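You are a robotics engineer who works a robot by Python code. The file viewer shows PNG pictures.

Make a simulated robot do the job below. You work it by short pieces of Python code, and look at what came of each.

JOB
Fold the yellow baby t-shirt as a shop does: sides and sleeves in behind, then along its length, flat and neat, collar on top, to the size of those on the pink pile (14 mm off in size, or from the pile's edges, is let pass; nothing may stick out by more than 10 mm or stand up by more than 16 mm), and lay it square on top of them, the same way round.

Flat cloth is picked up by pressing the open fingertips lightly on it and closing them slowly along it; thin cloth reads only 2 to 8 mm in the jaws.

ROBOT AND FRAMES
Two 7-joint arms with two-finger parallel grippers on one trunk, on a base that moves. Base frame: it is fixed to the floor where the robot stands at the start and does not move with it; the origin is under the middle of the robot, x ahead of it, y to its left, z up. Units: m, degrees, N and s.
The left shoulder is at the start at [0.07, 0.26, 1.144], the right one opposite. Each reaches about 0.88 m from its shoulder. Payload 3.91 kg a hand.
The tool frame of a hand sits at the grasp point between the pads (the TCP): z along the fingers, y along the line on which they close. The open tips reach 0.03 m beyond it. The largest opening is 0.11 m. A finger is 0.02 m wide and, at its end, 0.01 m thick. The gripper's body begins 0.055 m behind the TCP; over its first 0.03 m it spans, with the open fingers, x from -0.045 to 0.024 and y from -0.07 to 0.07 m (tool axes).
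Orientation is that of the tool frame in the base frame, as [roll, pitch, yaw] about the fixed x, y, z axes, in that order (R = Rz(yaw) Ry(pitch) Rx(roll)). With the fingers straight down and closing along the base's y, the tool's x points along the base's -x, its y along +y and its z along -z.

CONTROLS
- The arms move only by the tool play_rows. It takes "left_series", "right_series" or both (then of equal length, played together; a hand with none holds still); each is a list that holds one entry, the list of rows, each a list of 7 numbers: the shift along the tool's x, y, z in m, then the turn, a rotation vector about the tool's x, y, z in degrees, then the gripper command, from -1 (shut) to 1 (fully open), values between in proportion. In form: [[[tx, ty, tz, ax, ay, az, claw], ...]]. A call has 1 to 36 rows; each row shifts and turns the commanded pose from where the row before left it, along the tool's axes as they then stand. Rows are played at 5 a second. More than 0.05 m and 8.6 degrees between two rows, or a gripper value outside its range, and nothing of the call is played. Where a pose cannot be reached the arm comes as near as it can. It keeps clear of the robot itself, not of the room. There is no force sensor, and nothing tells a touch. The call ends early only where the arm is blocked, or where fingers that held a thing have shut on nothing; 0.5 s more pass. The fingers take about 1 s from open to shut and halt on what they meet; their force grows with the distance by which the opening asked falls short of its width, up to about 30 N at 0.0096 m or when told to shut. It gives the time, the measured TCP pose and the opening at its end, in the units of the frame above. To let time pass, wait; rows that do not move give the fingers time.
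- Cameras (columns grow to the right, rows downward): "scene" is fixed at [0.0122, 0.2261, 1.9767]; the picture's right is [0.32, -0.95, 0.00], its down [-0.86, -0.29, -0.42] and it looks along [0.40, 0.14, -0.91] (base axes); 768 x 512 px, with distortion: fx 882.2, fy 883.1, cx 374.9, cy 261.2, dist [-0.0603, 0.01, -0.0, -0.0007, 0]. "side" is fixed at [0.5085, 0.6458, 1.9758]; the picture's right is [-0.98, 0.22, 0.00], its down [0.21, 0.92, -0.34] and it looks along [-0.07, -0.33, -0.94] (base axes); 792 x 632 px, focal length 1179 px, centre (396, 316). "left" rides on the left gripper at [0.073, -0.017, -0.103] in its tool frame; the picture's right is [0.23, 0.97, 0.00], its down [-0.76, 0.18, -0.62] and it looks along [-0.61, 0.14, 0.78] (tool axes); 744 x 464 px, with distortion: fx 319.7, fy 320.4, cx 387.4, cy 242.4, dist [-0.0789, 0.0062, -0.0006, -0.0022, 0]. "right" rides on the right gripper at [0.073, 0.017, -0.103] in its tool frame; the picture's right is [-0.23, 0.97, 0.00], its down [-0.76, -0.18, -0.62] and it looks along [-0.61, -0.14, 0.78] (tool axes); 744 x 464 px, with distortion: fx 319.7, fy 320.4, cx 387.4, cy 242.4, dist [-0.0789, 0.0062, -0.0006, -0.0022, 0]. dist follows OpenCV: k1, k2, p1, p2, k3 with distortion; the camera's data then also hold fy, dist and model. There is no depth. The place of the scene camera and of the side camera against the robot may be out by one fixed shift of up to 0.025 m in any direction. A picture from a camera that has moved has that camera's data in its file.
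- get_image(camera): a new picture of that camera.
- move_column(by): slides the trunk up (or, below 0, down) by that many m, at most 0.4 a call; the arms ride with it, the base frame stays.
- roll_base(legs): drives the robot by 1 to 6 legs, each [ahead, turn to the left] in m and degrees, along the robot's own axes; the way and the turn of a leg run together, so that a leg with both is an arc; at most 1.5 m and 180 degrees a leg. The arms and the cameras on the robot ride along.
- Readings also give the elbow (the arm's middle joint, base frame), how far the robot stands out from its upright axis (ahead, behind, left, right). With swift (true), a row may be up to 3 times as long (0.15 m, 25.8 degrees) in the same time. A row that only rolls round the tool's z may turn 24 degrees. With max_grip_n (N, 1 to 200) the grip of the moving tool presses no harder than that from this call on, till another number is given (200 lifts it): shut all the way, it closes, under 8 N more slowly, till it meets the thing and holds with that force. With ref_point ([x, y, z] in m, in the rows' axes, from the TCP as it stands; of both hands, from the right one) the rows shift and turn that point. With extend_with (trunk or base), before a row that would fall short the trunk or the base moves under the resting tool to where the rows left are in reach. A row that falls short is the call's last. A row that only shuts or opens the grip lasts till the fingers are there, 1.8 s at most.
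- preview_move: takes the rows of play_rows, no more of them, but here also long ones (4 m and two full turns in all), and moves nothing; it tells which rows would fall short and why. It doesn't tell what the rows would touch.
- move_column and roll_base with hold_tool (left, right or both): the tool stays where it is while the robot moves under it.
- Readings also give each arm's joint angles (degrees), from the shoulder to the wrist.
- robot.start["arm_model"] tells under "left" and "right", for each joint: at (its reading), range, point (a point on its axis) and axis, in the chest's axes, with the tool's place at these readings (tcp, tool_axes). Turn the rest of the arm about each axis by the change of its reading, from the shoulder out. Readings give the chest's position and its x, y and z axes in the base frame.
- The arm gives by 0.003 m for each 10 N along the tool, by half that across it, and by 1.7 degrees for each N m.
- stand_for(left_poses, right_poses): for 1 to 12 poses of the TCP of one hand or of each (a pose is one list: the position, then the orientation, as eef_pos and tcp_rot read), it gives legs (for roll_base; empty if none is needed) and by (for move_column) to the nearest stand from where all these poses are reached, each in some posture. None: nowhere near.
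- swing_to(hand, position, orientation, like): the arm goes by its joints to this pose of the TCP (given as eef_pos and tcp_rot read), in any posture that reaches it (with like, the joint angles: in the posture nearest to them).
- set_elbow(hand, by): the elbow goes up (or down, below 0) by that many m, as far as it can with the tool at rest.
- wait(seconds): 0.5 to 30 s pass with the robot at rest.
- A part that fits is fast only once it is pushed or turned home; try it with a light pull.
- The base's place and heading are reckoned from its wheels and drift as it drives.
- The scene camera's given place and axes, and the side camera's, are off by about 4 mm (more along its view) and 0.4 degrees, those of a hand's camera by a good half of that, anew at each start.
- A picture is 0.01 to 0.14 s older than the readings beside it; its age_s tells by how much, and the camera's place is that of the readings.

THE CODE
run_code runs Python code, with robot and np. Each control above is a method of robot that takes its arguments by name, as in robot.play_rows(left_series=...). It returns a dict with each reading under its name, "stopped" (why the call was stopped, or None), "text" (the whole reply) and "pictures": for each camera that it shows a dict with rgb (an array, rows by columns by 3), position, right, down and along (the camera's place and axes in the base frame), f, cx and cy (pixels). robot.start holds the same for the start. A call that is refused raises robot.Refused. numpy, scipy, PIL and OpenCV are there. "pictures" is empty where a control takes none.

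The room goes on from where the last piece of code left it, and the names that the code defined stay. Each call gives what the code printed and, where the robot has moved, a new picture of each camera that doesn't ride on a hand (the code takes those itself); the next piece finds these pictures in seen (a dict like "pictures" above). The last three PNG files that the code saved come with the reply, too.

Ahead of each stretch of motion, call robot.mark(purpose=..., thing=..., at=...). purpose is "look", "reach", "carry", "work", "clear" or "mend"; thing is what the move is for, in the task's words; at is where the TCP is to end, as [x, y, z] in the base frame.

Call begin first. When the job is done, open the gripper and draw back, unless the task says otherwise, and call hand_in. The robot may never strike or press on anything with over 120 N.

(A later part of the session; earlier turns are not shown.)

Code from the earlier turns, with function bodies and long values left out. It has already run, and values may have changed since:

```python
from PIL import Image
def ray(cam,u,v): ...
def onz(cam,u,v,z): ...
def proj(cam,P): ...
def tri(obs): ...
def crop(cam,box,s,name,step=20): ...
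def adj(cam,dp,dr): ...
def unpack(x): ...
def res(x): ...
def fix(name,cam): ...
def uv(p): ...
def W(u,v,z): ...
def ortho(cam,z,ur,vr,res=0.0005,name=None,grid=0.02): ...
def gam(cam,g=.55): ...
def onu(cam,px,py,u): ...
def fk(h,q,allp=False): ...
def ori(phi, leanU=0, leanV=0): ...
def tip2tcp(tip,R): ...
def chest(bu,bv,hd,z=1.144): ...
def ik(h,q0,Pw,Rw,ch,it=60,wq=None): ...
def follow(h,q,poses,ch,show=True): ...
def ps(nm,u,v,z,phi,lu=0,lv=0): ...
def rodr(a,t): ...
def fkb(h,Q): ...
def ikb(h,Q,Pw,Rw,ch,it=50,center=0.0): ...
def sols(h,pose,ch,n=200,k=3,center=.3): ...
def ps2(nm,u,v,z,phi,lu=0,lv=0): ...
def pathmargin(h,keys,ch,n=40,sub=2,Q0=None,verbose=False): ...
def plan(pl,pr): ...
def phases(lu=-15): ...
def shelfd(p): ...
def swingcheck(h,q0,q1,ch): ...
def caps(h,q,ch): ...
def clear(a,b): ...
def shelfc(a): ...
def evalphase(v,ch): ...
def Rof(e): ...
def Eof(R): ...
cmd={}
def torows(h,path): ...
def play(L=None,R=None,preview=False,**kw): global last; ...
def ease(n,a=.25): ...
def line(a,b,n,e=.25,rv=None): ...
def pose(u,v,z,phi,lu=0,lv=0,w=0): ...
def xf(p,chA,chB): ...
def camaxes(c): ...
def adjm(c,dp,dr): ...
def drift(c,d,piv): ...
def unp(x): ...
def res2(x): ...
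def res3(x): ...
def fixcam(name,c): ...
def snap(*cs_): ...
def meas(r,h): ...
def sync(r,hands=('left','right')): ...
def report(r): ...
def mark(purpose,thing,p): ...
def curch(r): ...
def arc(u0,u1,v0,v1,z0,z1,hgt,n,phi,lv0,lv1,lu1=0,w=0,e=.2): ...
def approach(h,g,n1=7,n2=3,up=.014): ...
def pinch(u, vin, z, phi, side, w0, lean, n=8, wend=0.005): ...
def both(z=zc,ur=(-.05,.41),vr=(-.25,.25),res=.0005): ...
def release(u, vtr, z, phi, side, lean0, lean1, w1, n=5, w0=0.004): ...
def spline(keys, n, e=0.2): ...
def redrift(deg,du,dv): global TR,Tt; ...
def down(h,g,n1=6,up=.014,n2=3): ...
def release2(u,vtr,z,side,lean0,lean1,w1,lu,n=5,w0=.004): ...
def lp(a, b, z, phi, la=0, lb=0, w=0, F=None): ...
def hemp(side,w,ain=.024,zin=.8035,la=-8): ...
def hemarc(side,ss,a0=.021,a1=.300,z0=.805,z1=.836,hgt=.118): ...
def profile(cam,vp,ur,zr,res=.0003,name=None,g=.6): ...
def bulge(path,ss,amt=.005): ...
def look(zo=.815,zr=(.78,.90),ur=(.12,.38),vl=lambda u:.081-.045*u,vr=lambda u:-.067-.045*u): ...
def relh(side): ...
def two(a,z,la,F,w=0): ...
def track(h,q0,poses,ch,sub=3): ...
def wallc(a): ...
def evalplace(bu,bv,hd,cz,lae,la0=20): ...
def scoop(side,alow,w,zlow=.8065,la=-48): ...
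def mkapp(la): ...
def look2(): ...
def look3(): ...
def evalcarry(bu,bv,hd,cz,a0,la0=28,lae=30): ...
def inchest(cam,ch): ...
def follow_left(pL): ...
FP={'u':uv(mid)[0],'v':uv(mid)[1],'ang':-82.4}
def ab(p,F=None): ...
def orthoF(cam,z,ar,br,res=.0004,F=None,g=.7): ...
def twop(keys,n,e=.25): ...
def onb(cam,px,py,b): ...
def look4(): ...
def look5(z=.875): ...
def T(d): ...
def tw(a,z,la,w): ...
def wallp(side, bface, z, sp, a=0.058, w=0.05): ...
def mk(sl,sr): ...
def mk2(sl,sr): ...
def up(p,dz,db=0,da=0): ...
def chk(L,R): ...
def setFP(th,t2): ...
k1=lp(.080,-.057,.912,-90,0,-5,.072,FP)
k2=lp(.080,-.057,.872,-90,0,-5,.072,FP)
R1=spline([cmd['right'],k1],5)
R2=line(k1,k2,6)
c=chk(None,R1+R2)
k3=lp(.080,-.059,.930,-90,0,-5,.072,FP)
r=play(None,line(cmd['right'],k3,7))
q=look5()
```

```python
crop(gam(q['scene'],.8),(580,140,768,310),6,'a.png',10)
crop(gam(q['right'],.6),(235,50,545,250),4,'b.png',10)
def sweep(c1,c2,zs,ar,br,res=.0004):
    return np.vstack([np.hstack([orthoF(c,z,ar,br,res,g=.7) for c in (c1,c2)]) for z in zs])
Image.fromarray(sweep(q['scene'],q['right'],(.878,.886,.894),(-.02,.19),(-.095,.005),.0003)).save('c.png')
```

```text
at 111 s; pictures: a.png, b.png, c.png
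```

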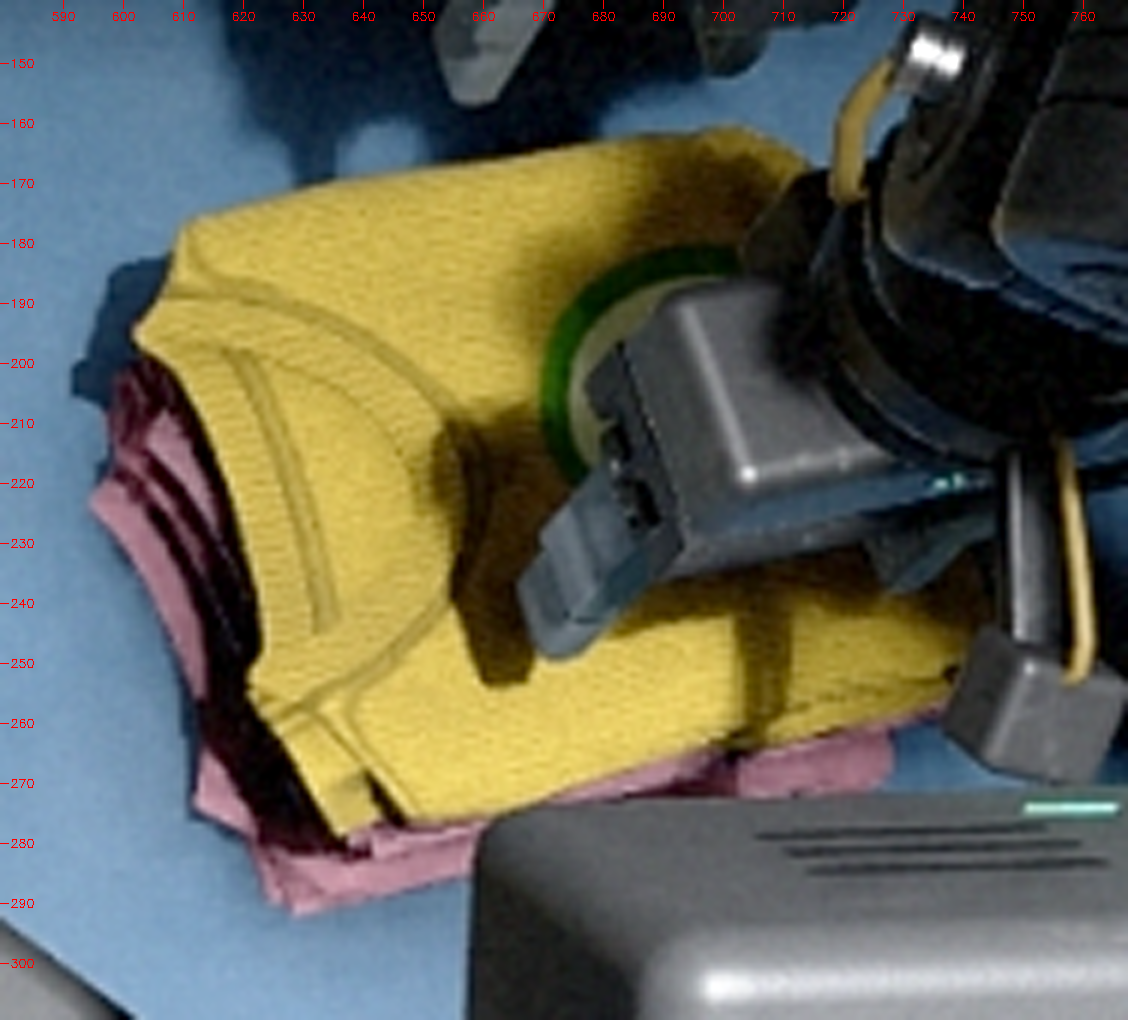

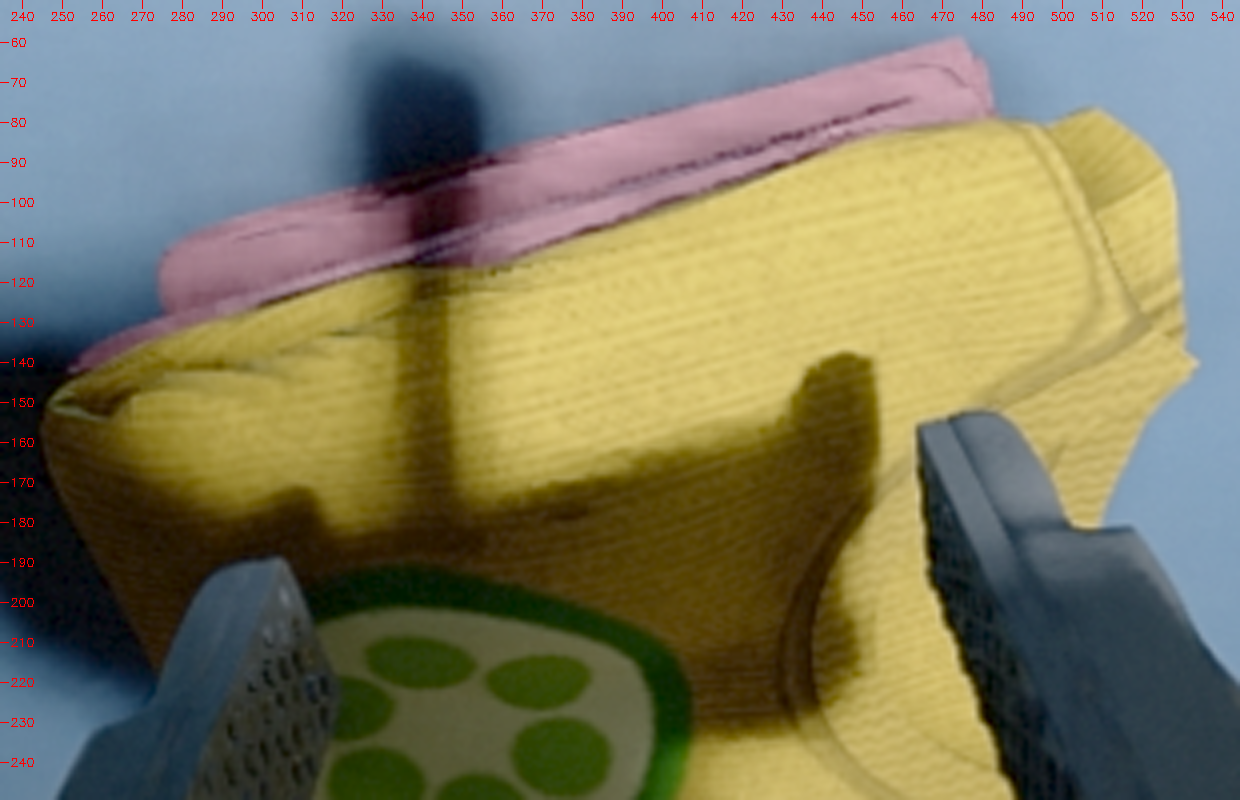

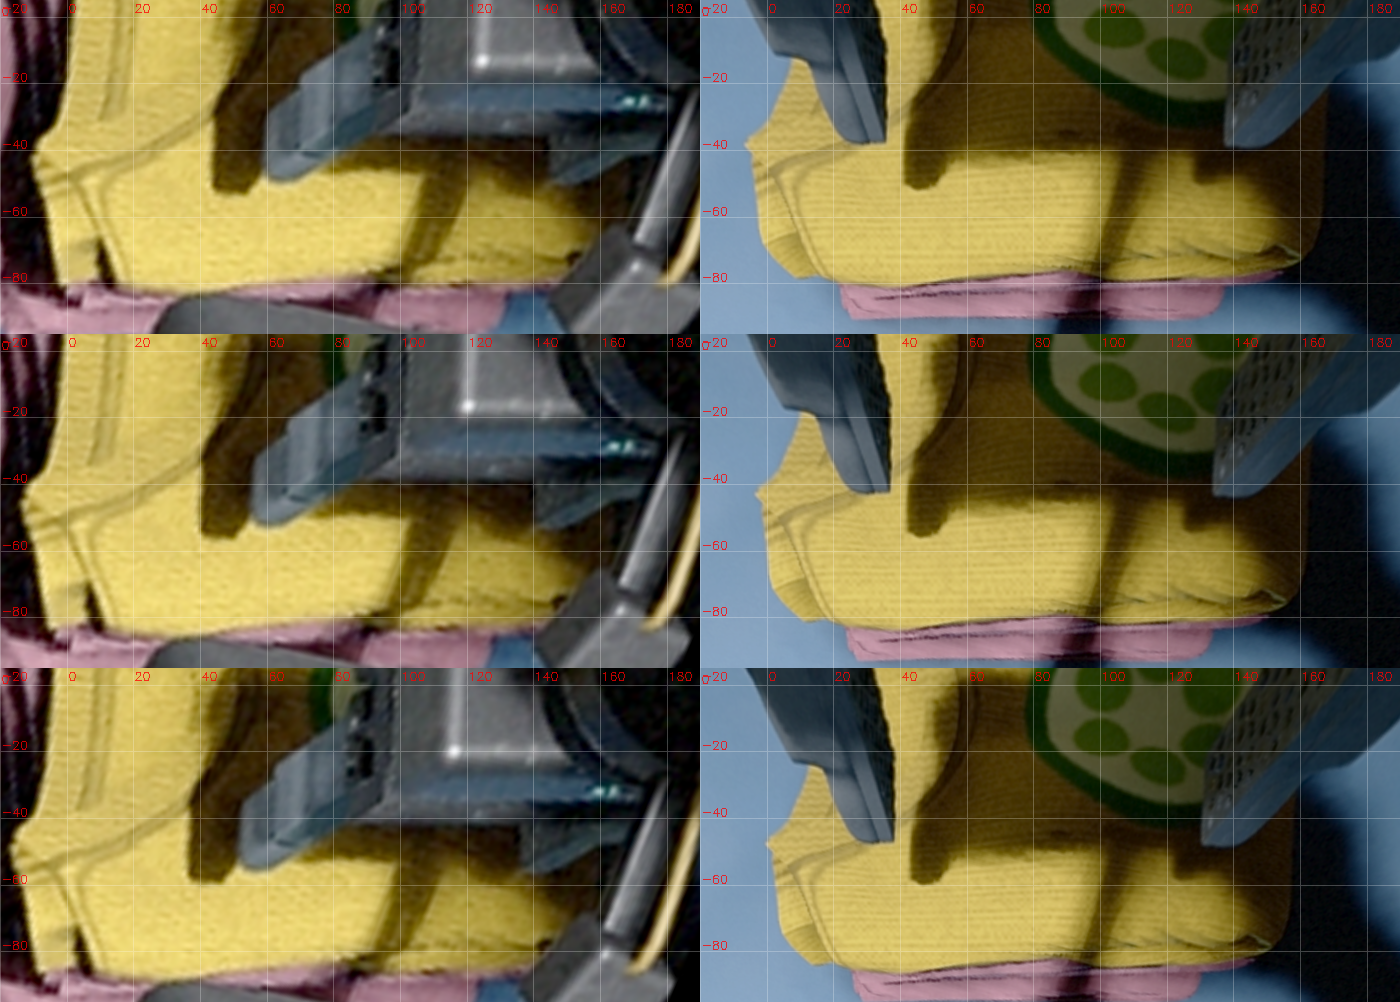

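```python
im=np.vstack([np.hstack([orthoF(q[c],z,(.0,.18),(-.085,.015),.0003,g=g) for c,g in (('left',.45),('right',.6))]) for z in (.882,.888,.894)])
Image.fromarray(im).save('c.png')
crop(gam(q['left'],.4),(230,140,510,300),5,'b.png',10)
```

```text
at 111 s; pictures: c.png, b.png
```

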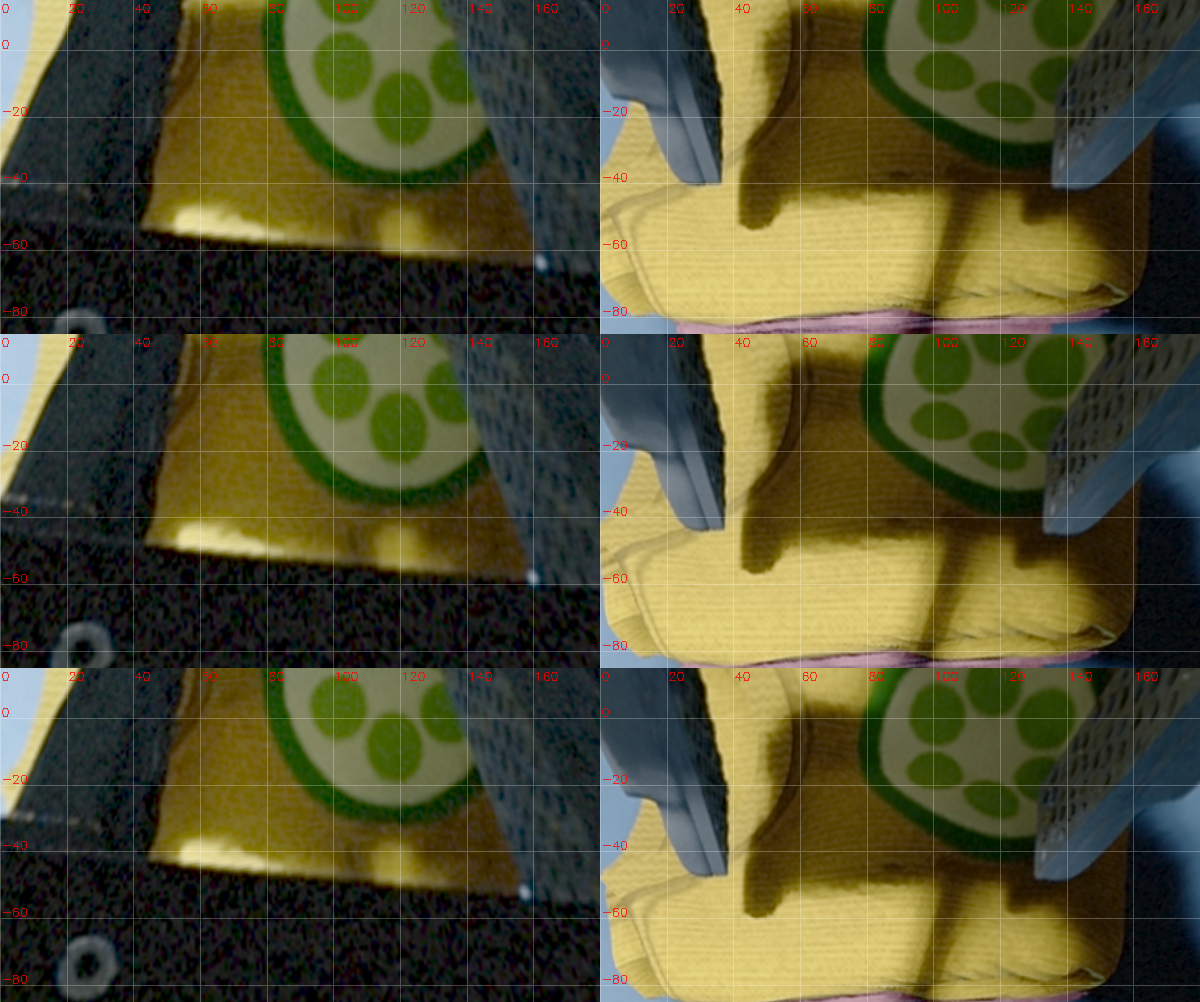

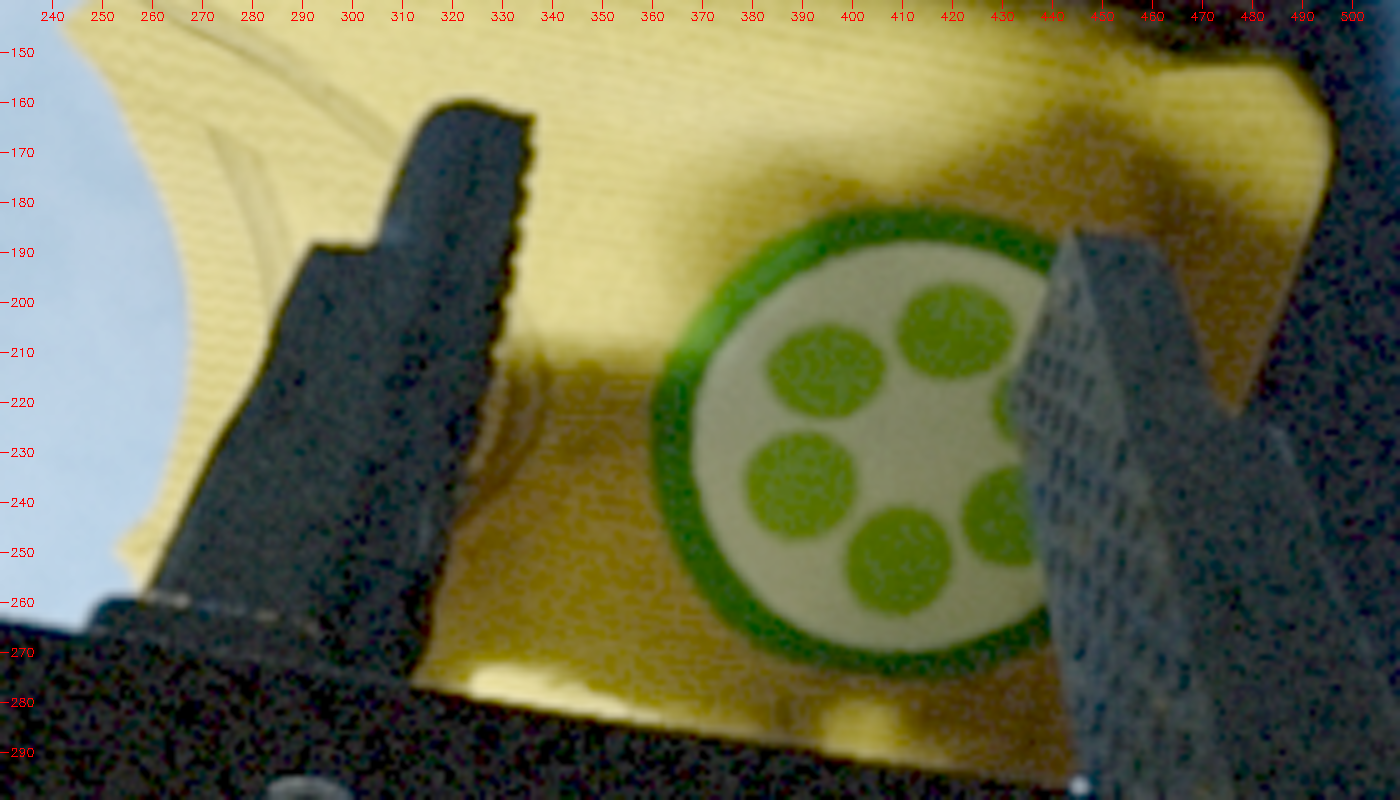

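```python
q111=q
sl,sr=-8,-4;w=.026
wl=lambda b,z,s=sl,a=.036,w=w:wallp(1,b,z,s,a,w)
wr=lambda b,z,s=sr,a=.041,w=w:wallp(-1,b,z,s,a,w)
pL=spline([cmd['left'],wl(.084,.925,sl,.050,.032),wl(.092,.890),wl(.092,.8608)],10)
pR=spline([cmd['right'],wr(-.084,.915,sr,.052,.036),wr(-.090,.890),wr(-.090,.865)],10)
qL=line(pL[-1],wl(.0735,.8608),6);qR=line(pR[-1],wr(-.0675,.865),6)
r=play(pL+qL,pR+qR,preview=True);c=chk(pL+qL,pR+qR)
print('cam u',max(uv(p[0]+p[1]@np.array([.097,-.017,-.103]))[0] for p in pL))
if 'every row' in r['text'] and c[0]>.015 and c[1]>.008:
    mark('mend','yellow t-shirt: square up its shoulder end',qL[-1])
    r=play(pL+qL,pR+qR);q=look5()
```

```text
every row is in reach
min clear/wall/margins [ 0.04   0.015 18.398  6.059]
cam u 0.37122189419951307
t 114.9 stopped None chest z 1.1434
left tip [ 280.9 -324.1  863.2] off [-0.6  1.   1. ] ang [-0.1 -0.2 -0.1] open 0.0254 q [114.2, 26.9, -126.0, 116.0, -65.1, 3.6, 47.2] el [ 0.31 -0.14  1.27]
right tip [ 126.1 -365.1  864.6] off [0.3 1.1 0.3] ang [-0.3 -0.1 -0.3] open 0.026 q [109.9, -17.7, -109.6, 96.1, -60.6, 12.5, 151.9] el [-0.02 -0.55  1.25]
at 115 s; pictures: scene, side, a.png, b.png, c.png
```

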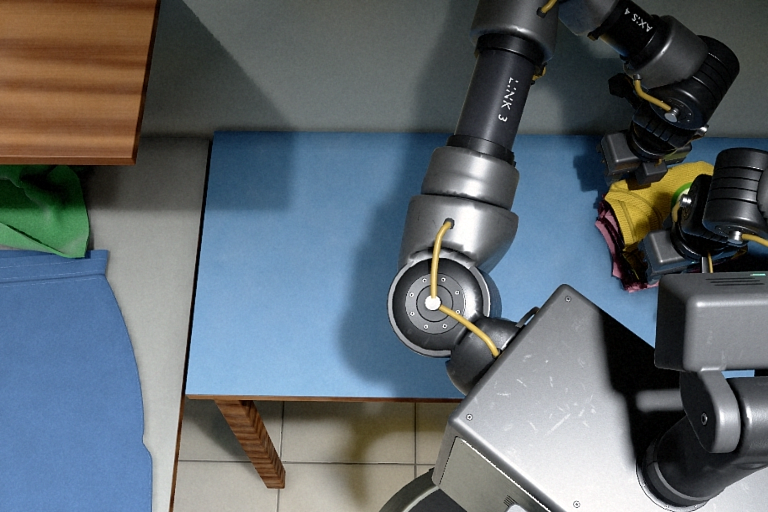

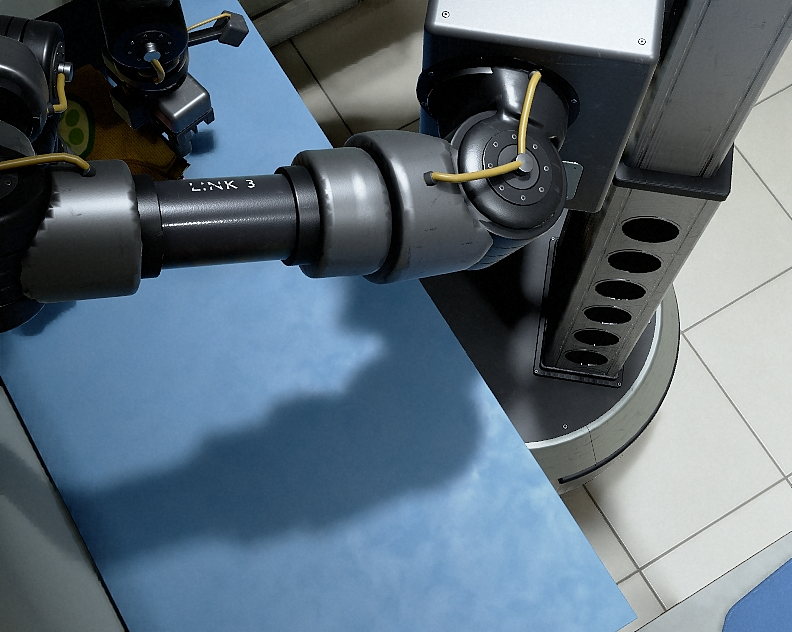

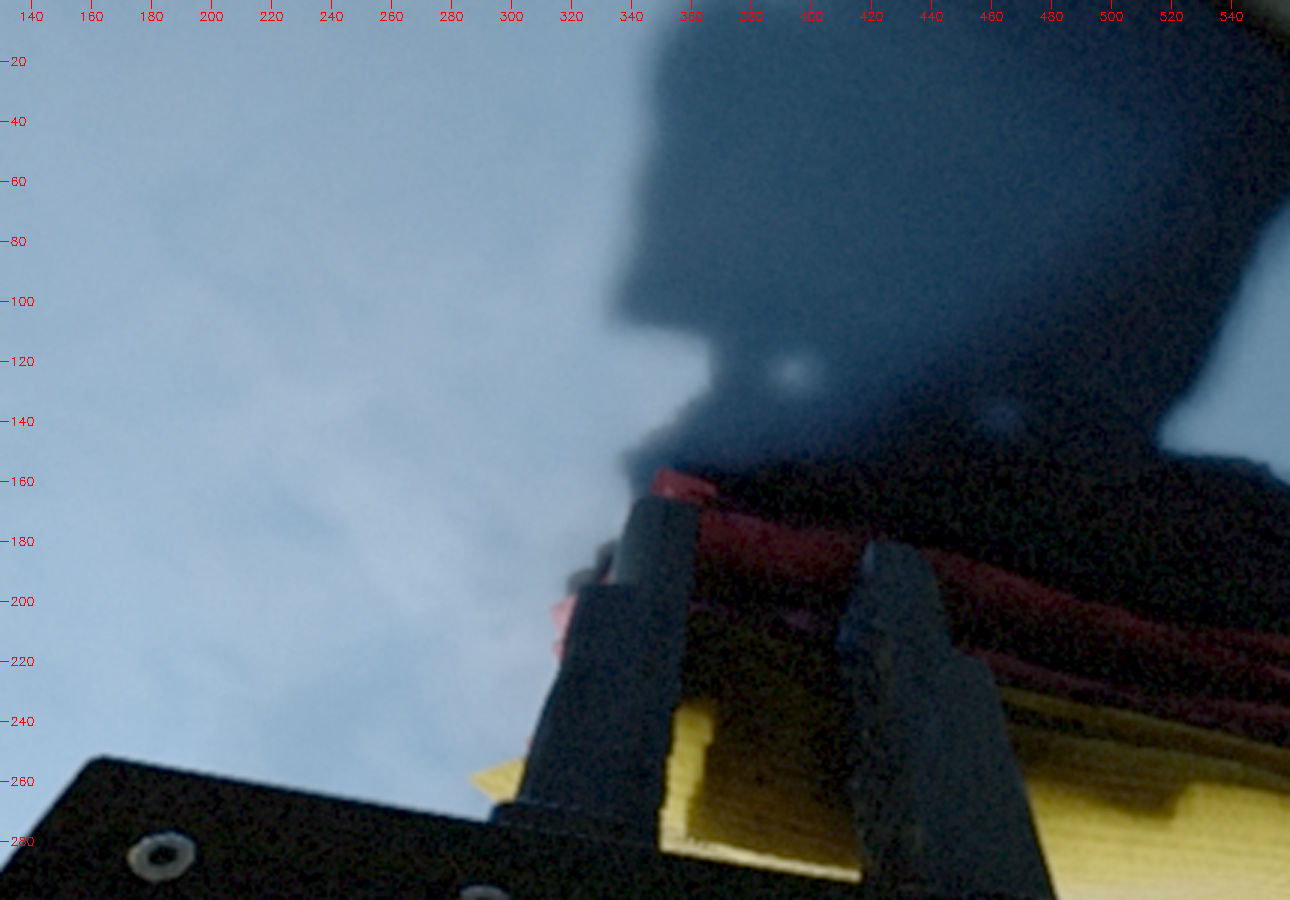

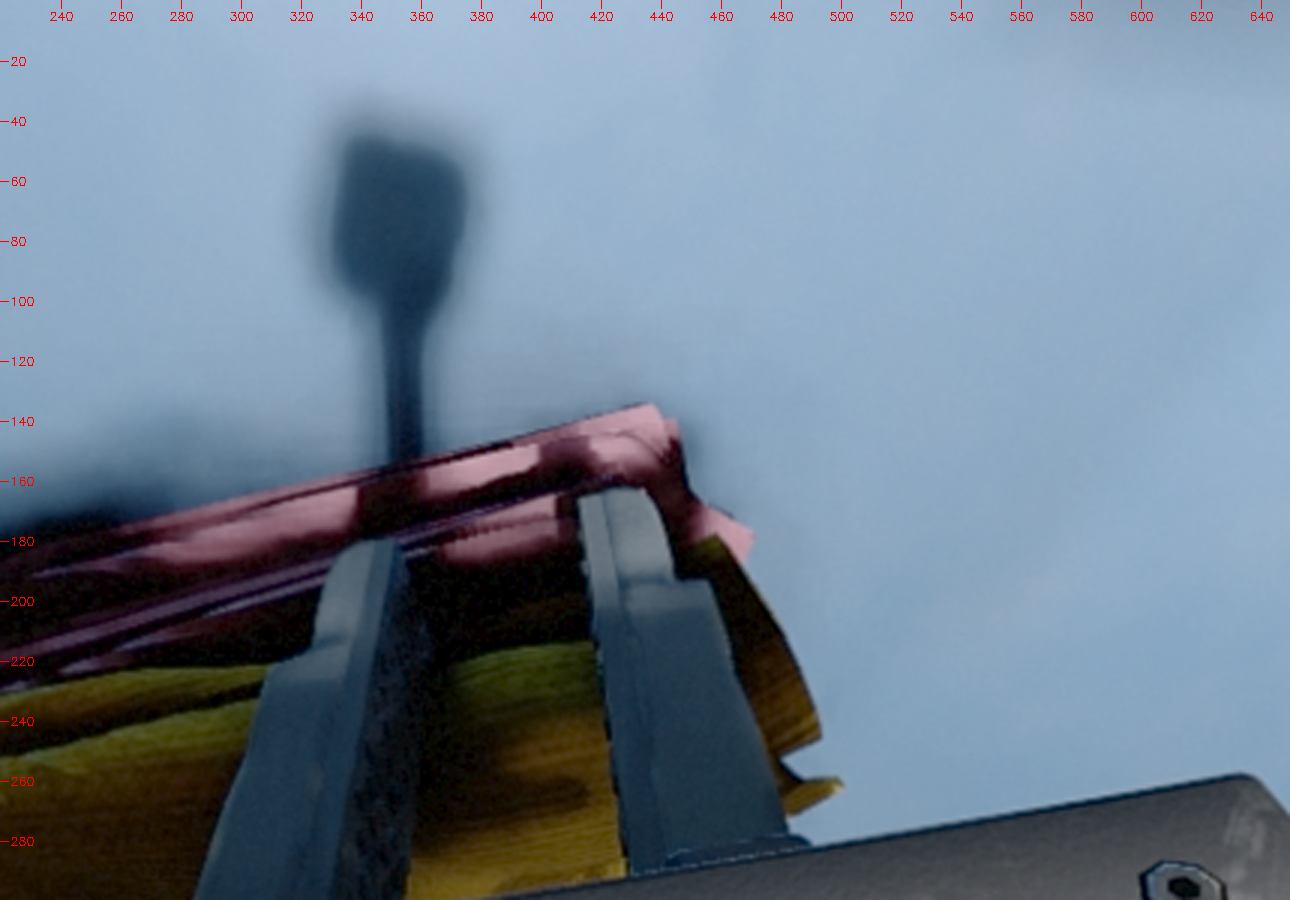

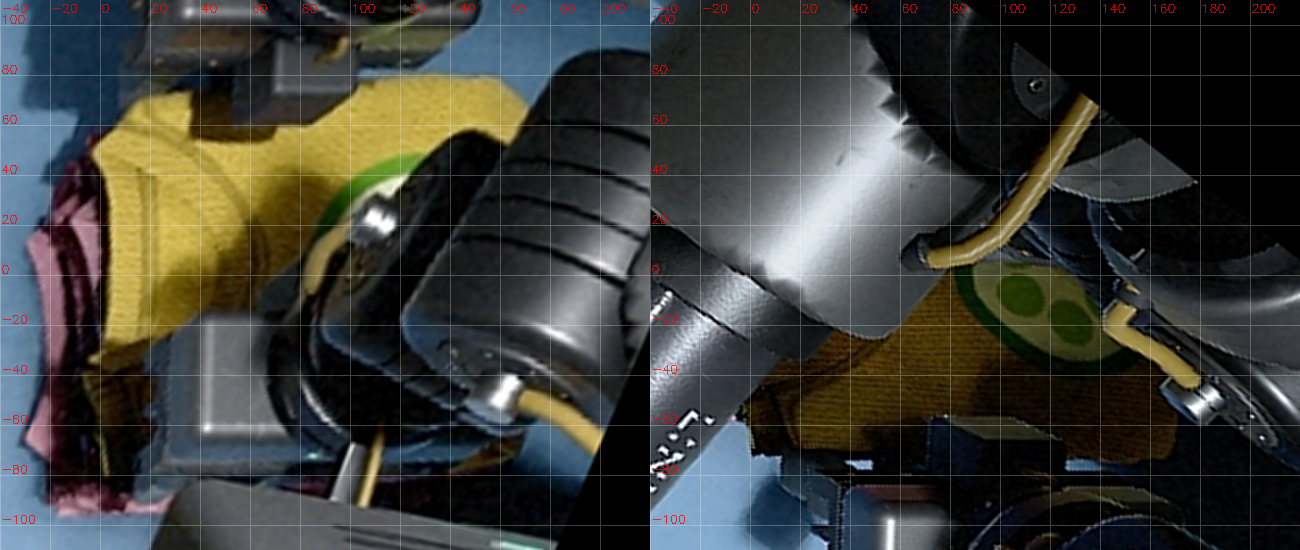

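```python
vL=lp(.070,.045,.950,90,0,0,.06,FP);vR=lp(.075,-.066,.945,-90,0,-5,.06,FP)
L=spline([cmd['left'],wl(.086,.864),wl(.088,.900,sl,.038,.03),wl(.070,.938,-4,.055,.045),vL],12)
R=spline([cmd['right'],wr(-.082,.868),wr(-.086,.900,sr,.043,.03),wr(-.074,.934,-5,.060,.045),vR],12)
r=play(L,R,preview=True);c=chk(L,R)
if 'every row' in r['text'] and c[0]>.015 and c[1]>.008:
    mark('clear','yellow t-shirt',vR)
    r=play(L,R);q=look5()
```

```text
every row is in reach
min clear/wall/margins [ 0.027  0.019 18.421  6.242]
t 118.0 stopped None chest z 1.144
left tip [ 250.6 -365.9  950.9] off [-1.1  0.8  0.9] ang [ 0.1 -0.1 -0.1] open 0.059 q [121.5, 25.1, -118.7, 110.4, -67.0, 21.6, 45.5] el [ 0.29 -0.14  1.32]
right tip [ 144.  -395.4  945.3] off [-0.5  1.3  0.3] ang [-0.1  0.2 -0.3] open 0.061 q [117.9, -13.1, -105.7, 93.3, -63.1, 21.8, 146.3] el [-0.05 -0.56  1.31]
at 118 s; pictures: scene, side, a.png, b.png, c.png
```

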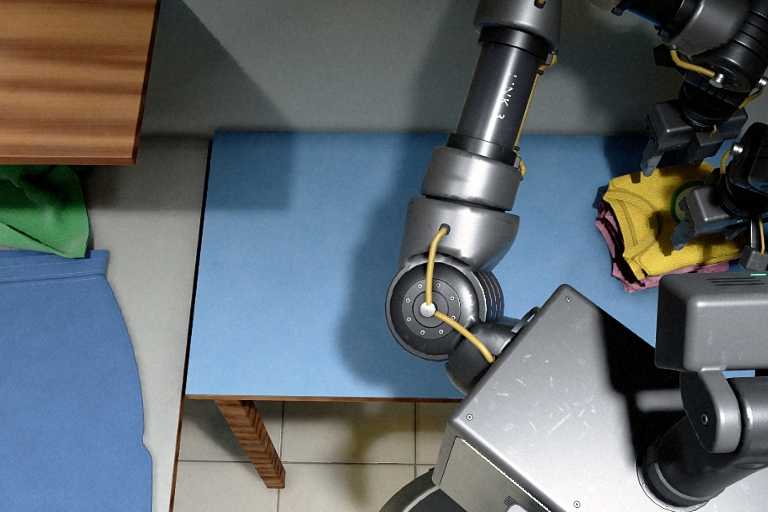

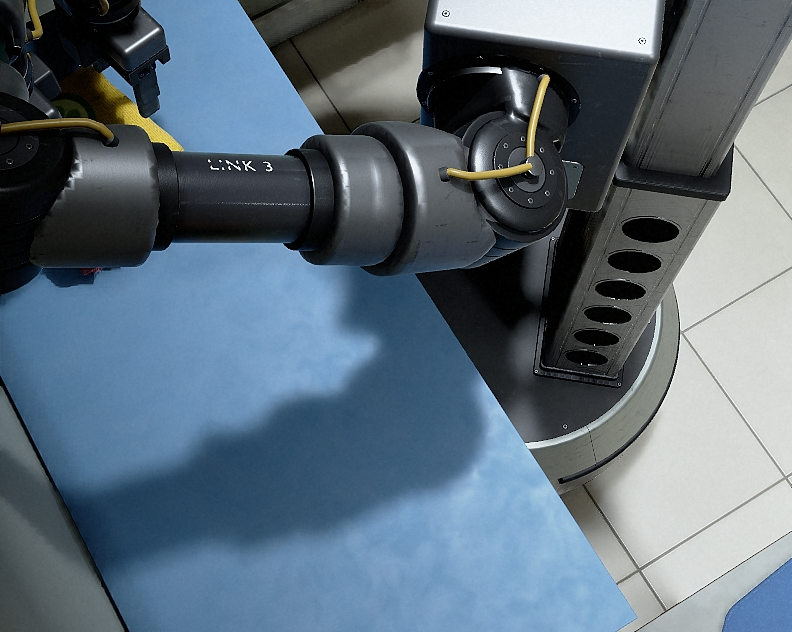

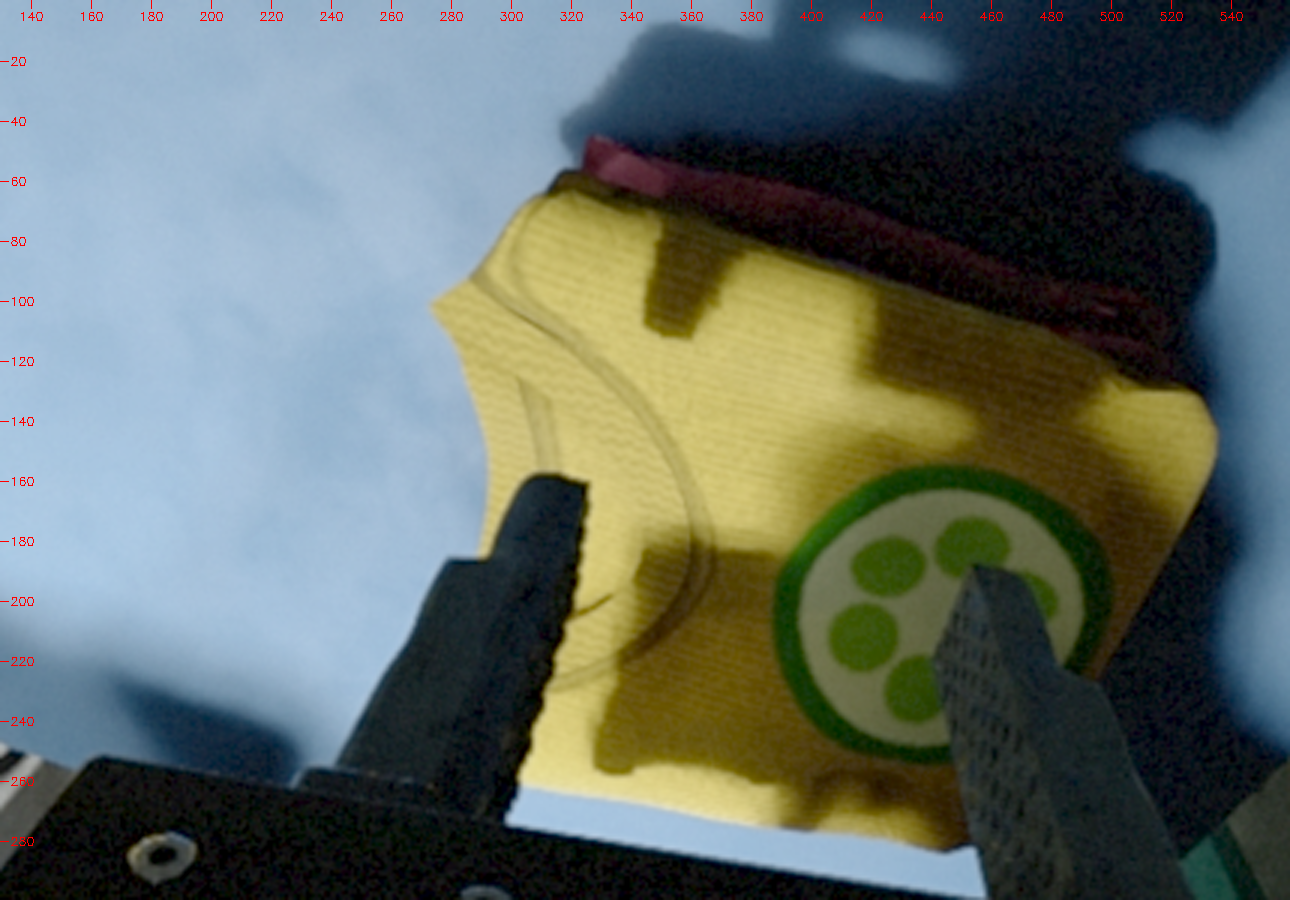

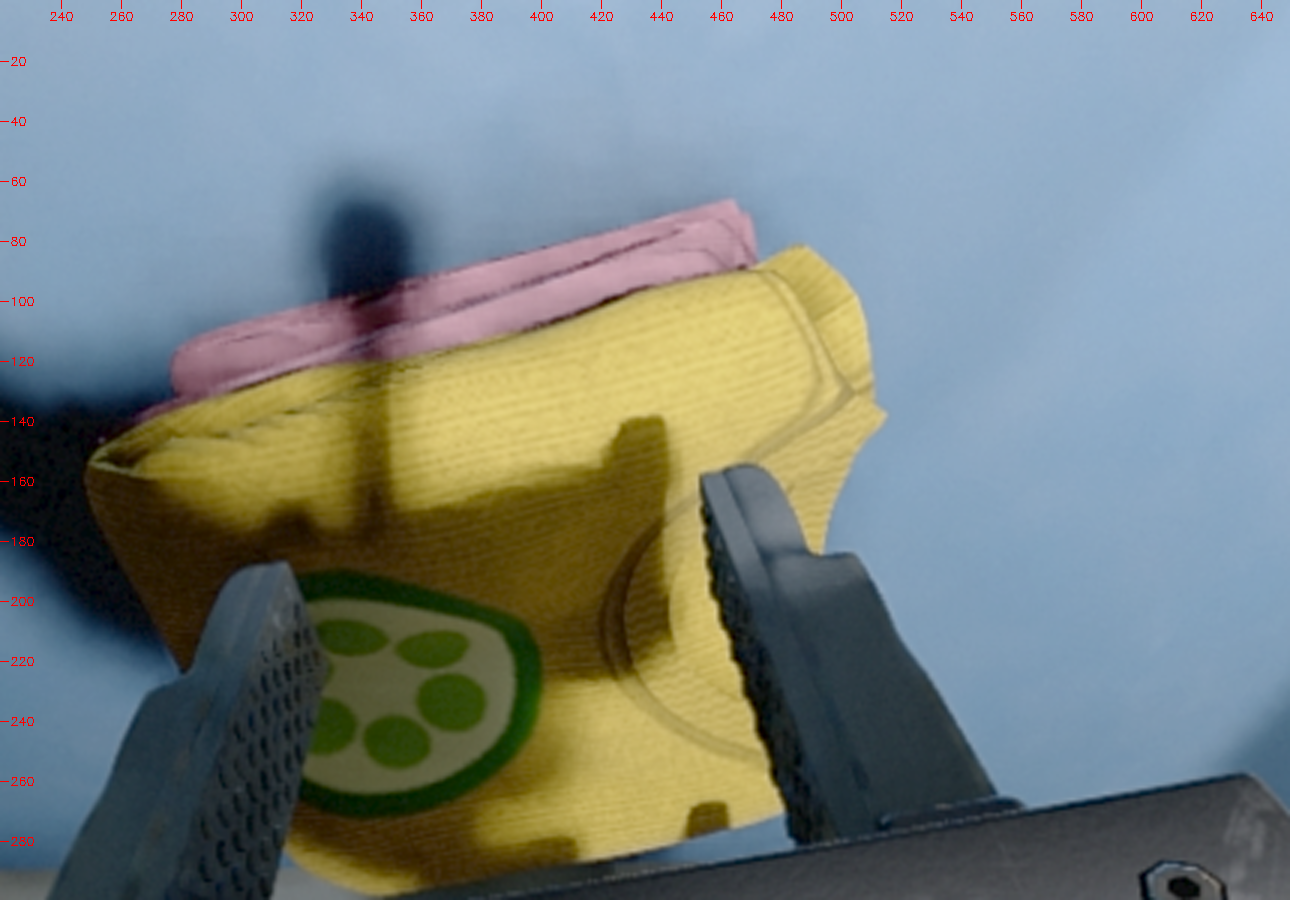

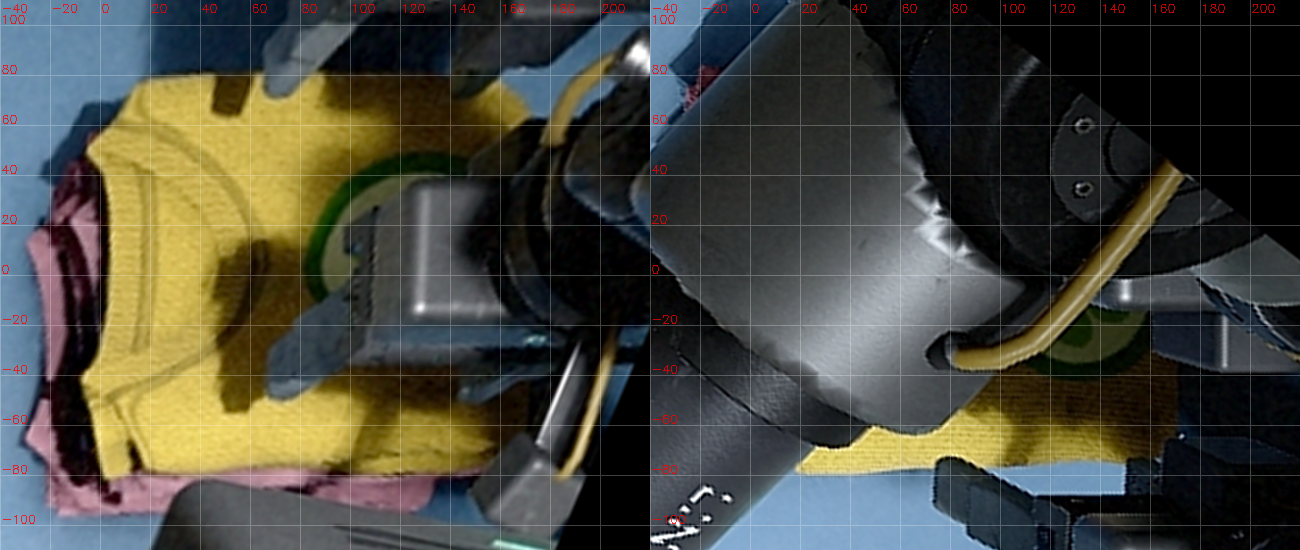

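```python
T({'far tip':[('left',272.5,101.5),('scene',602.5,197.5)],
'R finger shadow L':[('left',329,255.5),('right',440,139.5)],
'R finger shadow R':[('left',340,257),('right',427,139.5)],
'sh edge a70':[('left',360,255),('right',404,157)],
'sh edge a85':[('left',378,257.5),('right',380,163)],
'gap between':[('left',418,257),('right',330,178)],
'L finger shadow':[('left',353,111.5),('right',455.5,267)],
'L finger2 corner':[('left',417,123),('right',409,279.5)],
'dotA':[('left',425.5,188.5),('right',370,233.5)],
'dotB':[('left',417.5,212),('right',363.5,216)],
'dotC':[('left',453.5,182),('right',352,246.5)],
'collar seam front':[('left',365,188),('right',421.5,210)],
'sh corner':[('left',344,183),('right',442,212)],
})
for c in q: print(c,ab(np.array(q[c]['position'])))
Image.fromarray(np.hstack([orthoF(q[c],.875,(-.03,.19),(-.10,.10),.00033,g=g) for c,g in(('left',.5),('right',.7))])).save('a.png')
Image.fromarray(np.hstack([orthoF(q[c],.888,(-.03,.19),(-.10,.10),.00033,g=g) for c,g in(('left',.5),('right',.7))])).save('b.png')
Image.fromarray(np.hstack([orthoF(q[c],.875,(-.03,.19),(-.10,.10),.00033,g=g) for c,g in(('scene',.7),('side',.7))])).save('c.png')
```

```text
far tip [ -6.2  50.2 877. ] [0.3, 0.3]
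R finger shadow L [ 43.  -57.1 889.3] [0.5, 0.5]
R finger shadow R [ 51.2 -58.1 887.8] [1.2, 1.2]
sh edge a70 [ 66.6 -50.8 889.4] [1.2, 1.2]
sh edge a85 [ 81.6 -50.3 889.2] [0.9, 0.9]
gap between [115.4 -45.7 885.4] [0.3, 0.3]
L finger shadow [ 44.1  58.3 888.6] [0.3, 0.3]
L finger2 corner [ 83.6  61.  891.1] [0.4, 0.4]
dotA [104.7  13.2 878.7] [0.5, 0.5]
dotB [104.2  -6.4 880.8] [0.5, 0.5]
dotC [122.7  22.9 878.9] [0.4, 0.4]
collar seam front [ 61.8   2.3 876.1] [0.4, 0.4]
sh corner [ 46.7   5.  879.8] [0.9, 0.9]
left [  52.4  117.1 1085. ]
right [  55.9 -146.7 1066.3]
side [-550.3  165.9 1968.7]
scene [-449.7 -475.8 1970.2]
at 118 s; pictures: a.png, b.png, c.png
```

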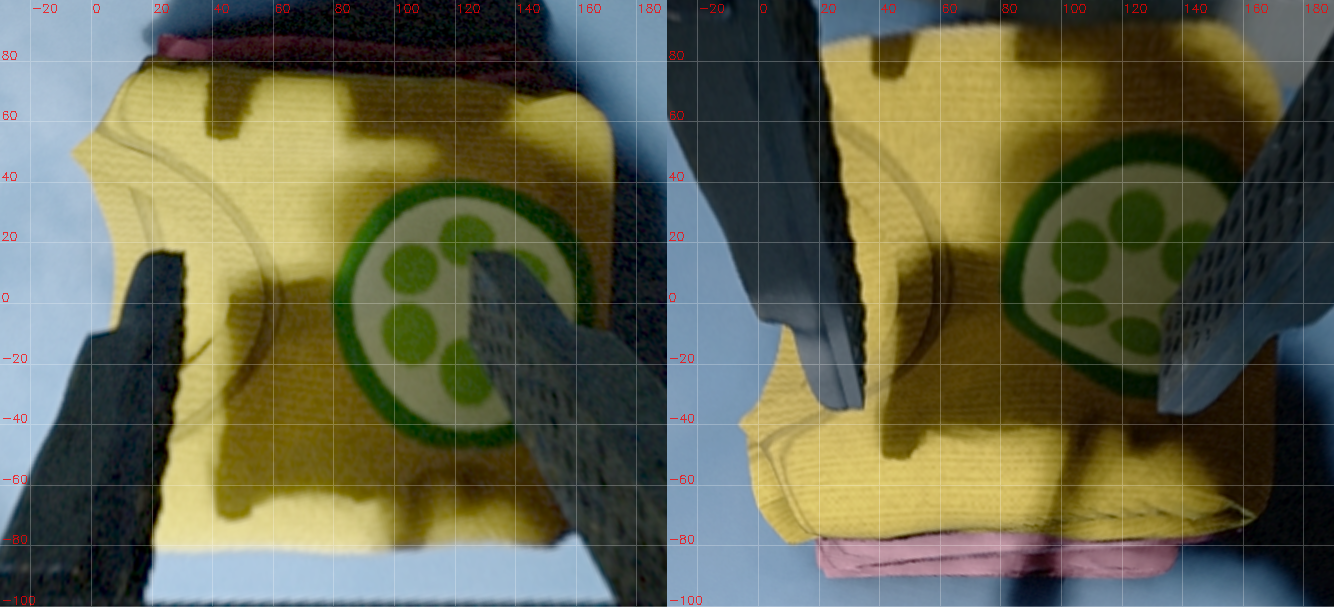

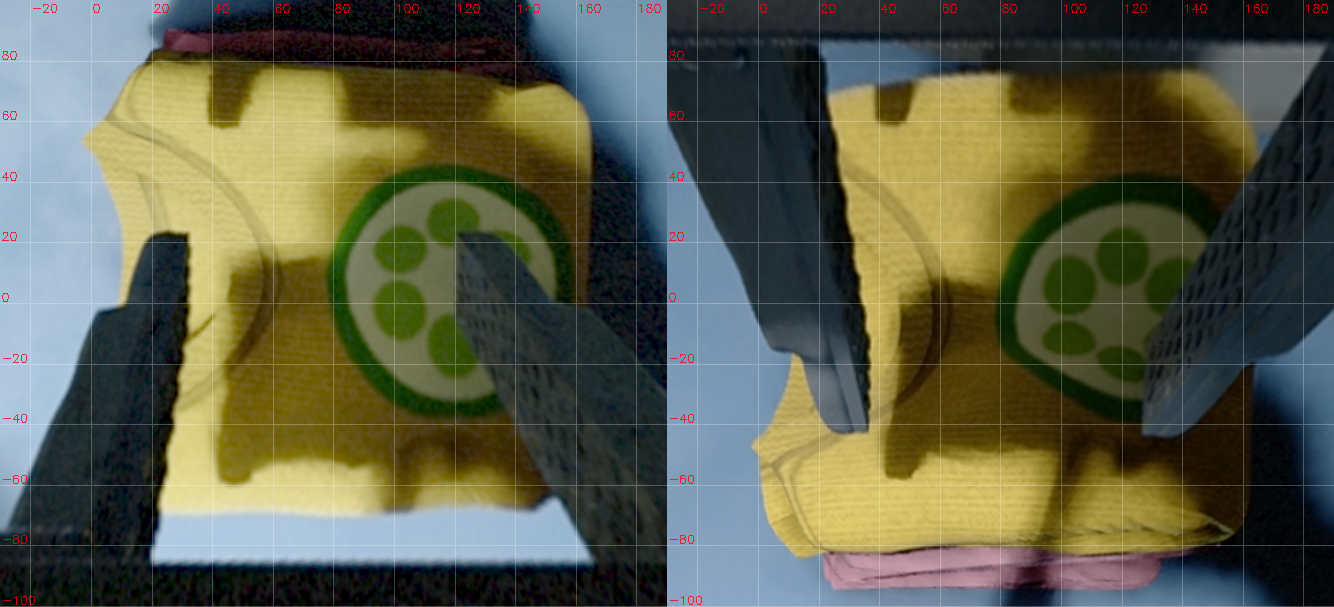

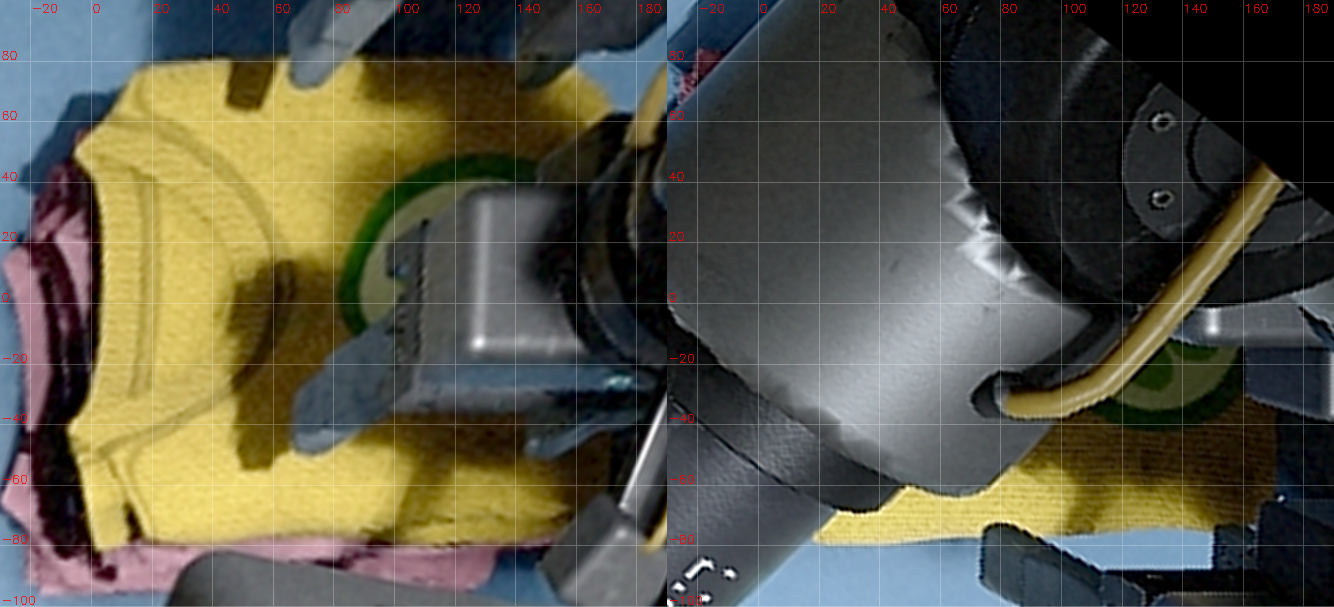

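```python
q118=q
k1=lp(.118,.059,.910,90,0,-2,.04,FP);k2=lp(.118,.059,.877,90,0,-2,.04,FP);k3=lp(.118,.057,.915,90,0,-2,.045,FP);k4=lp(.105,.045,.965,90,0,0,.06,FP)
fR=lp(.165,-.105,1.005,-90,0,-5,.11,FP)
L=spline([cmd['left'],k1,k2],11)+[k2]+spline([k2,k3,k4],9)
R=spline([cmd['right'],lp(.100,-.085,.975,-90,0,-5,.08,FP),fR],12)+[fR]*9
r=play(L,R,preview=True);c=chk(L,R)
if 'every row' in r['text'] and c[0]>.015 and c[1]>.008:
    mark('work','yellow t-shirt: pat it flat',k2)
    r=play(L,R);q=look5()
```

```text
every row is in reach
min clear/wall/margins [ 0.029  0.024 21.104 10.064]
t 122.6 stopped None chest z 1.144
left tip [ 258.9 -400.3  966.3] off [-0.7  0.5  1.3] ang [ 0.1 -0.2 -0.1] open 0.0592 q [121.8, 20.4, -118.9, 101.8, -67.7, 25.5, 42.0] el [ 0.28 -0.17  1.32]
right tip [ 126.4 -491.8 1005.5] off [-0.4  1.2  0.5] ang [0.  0.  0.1] open 0.109 q [123.4, -0.4, -107.1, 95.9, -65.1, 28.0, 135.7] el [-0.11 -0.62  1.35]
at 123 s; pictures: scene, side, a.png, b.png, c.png
```

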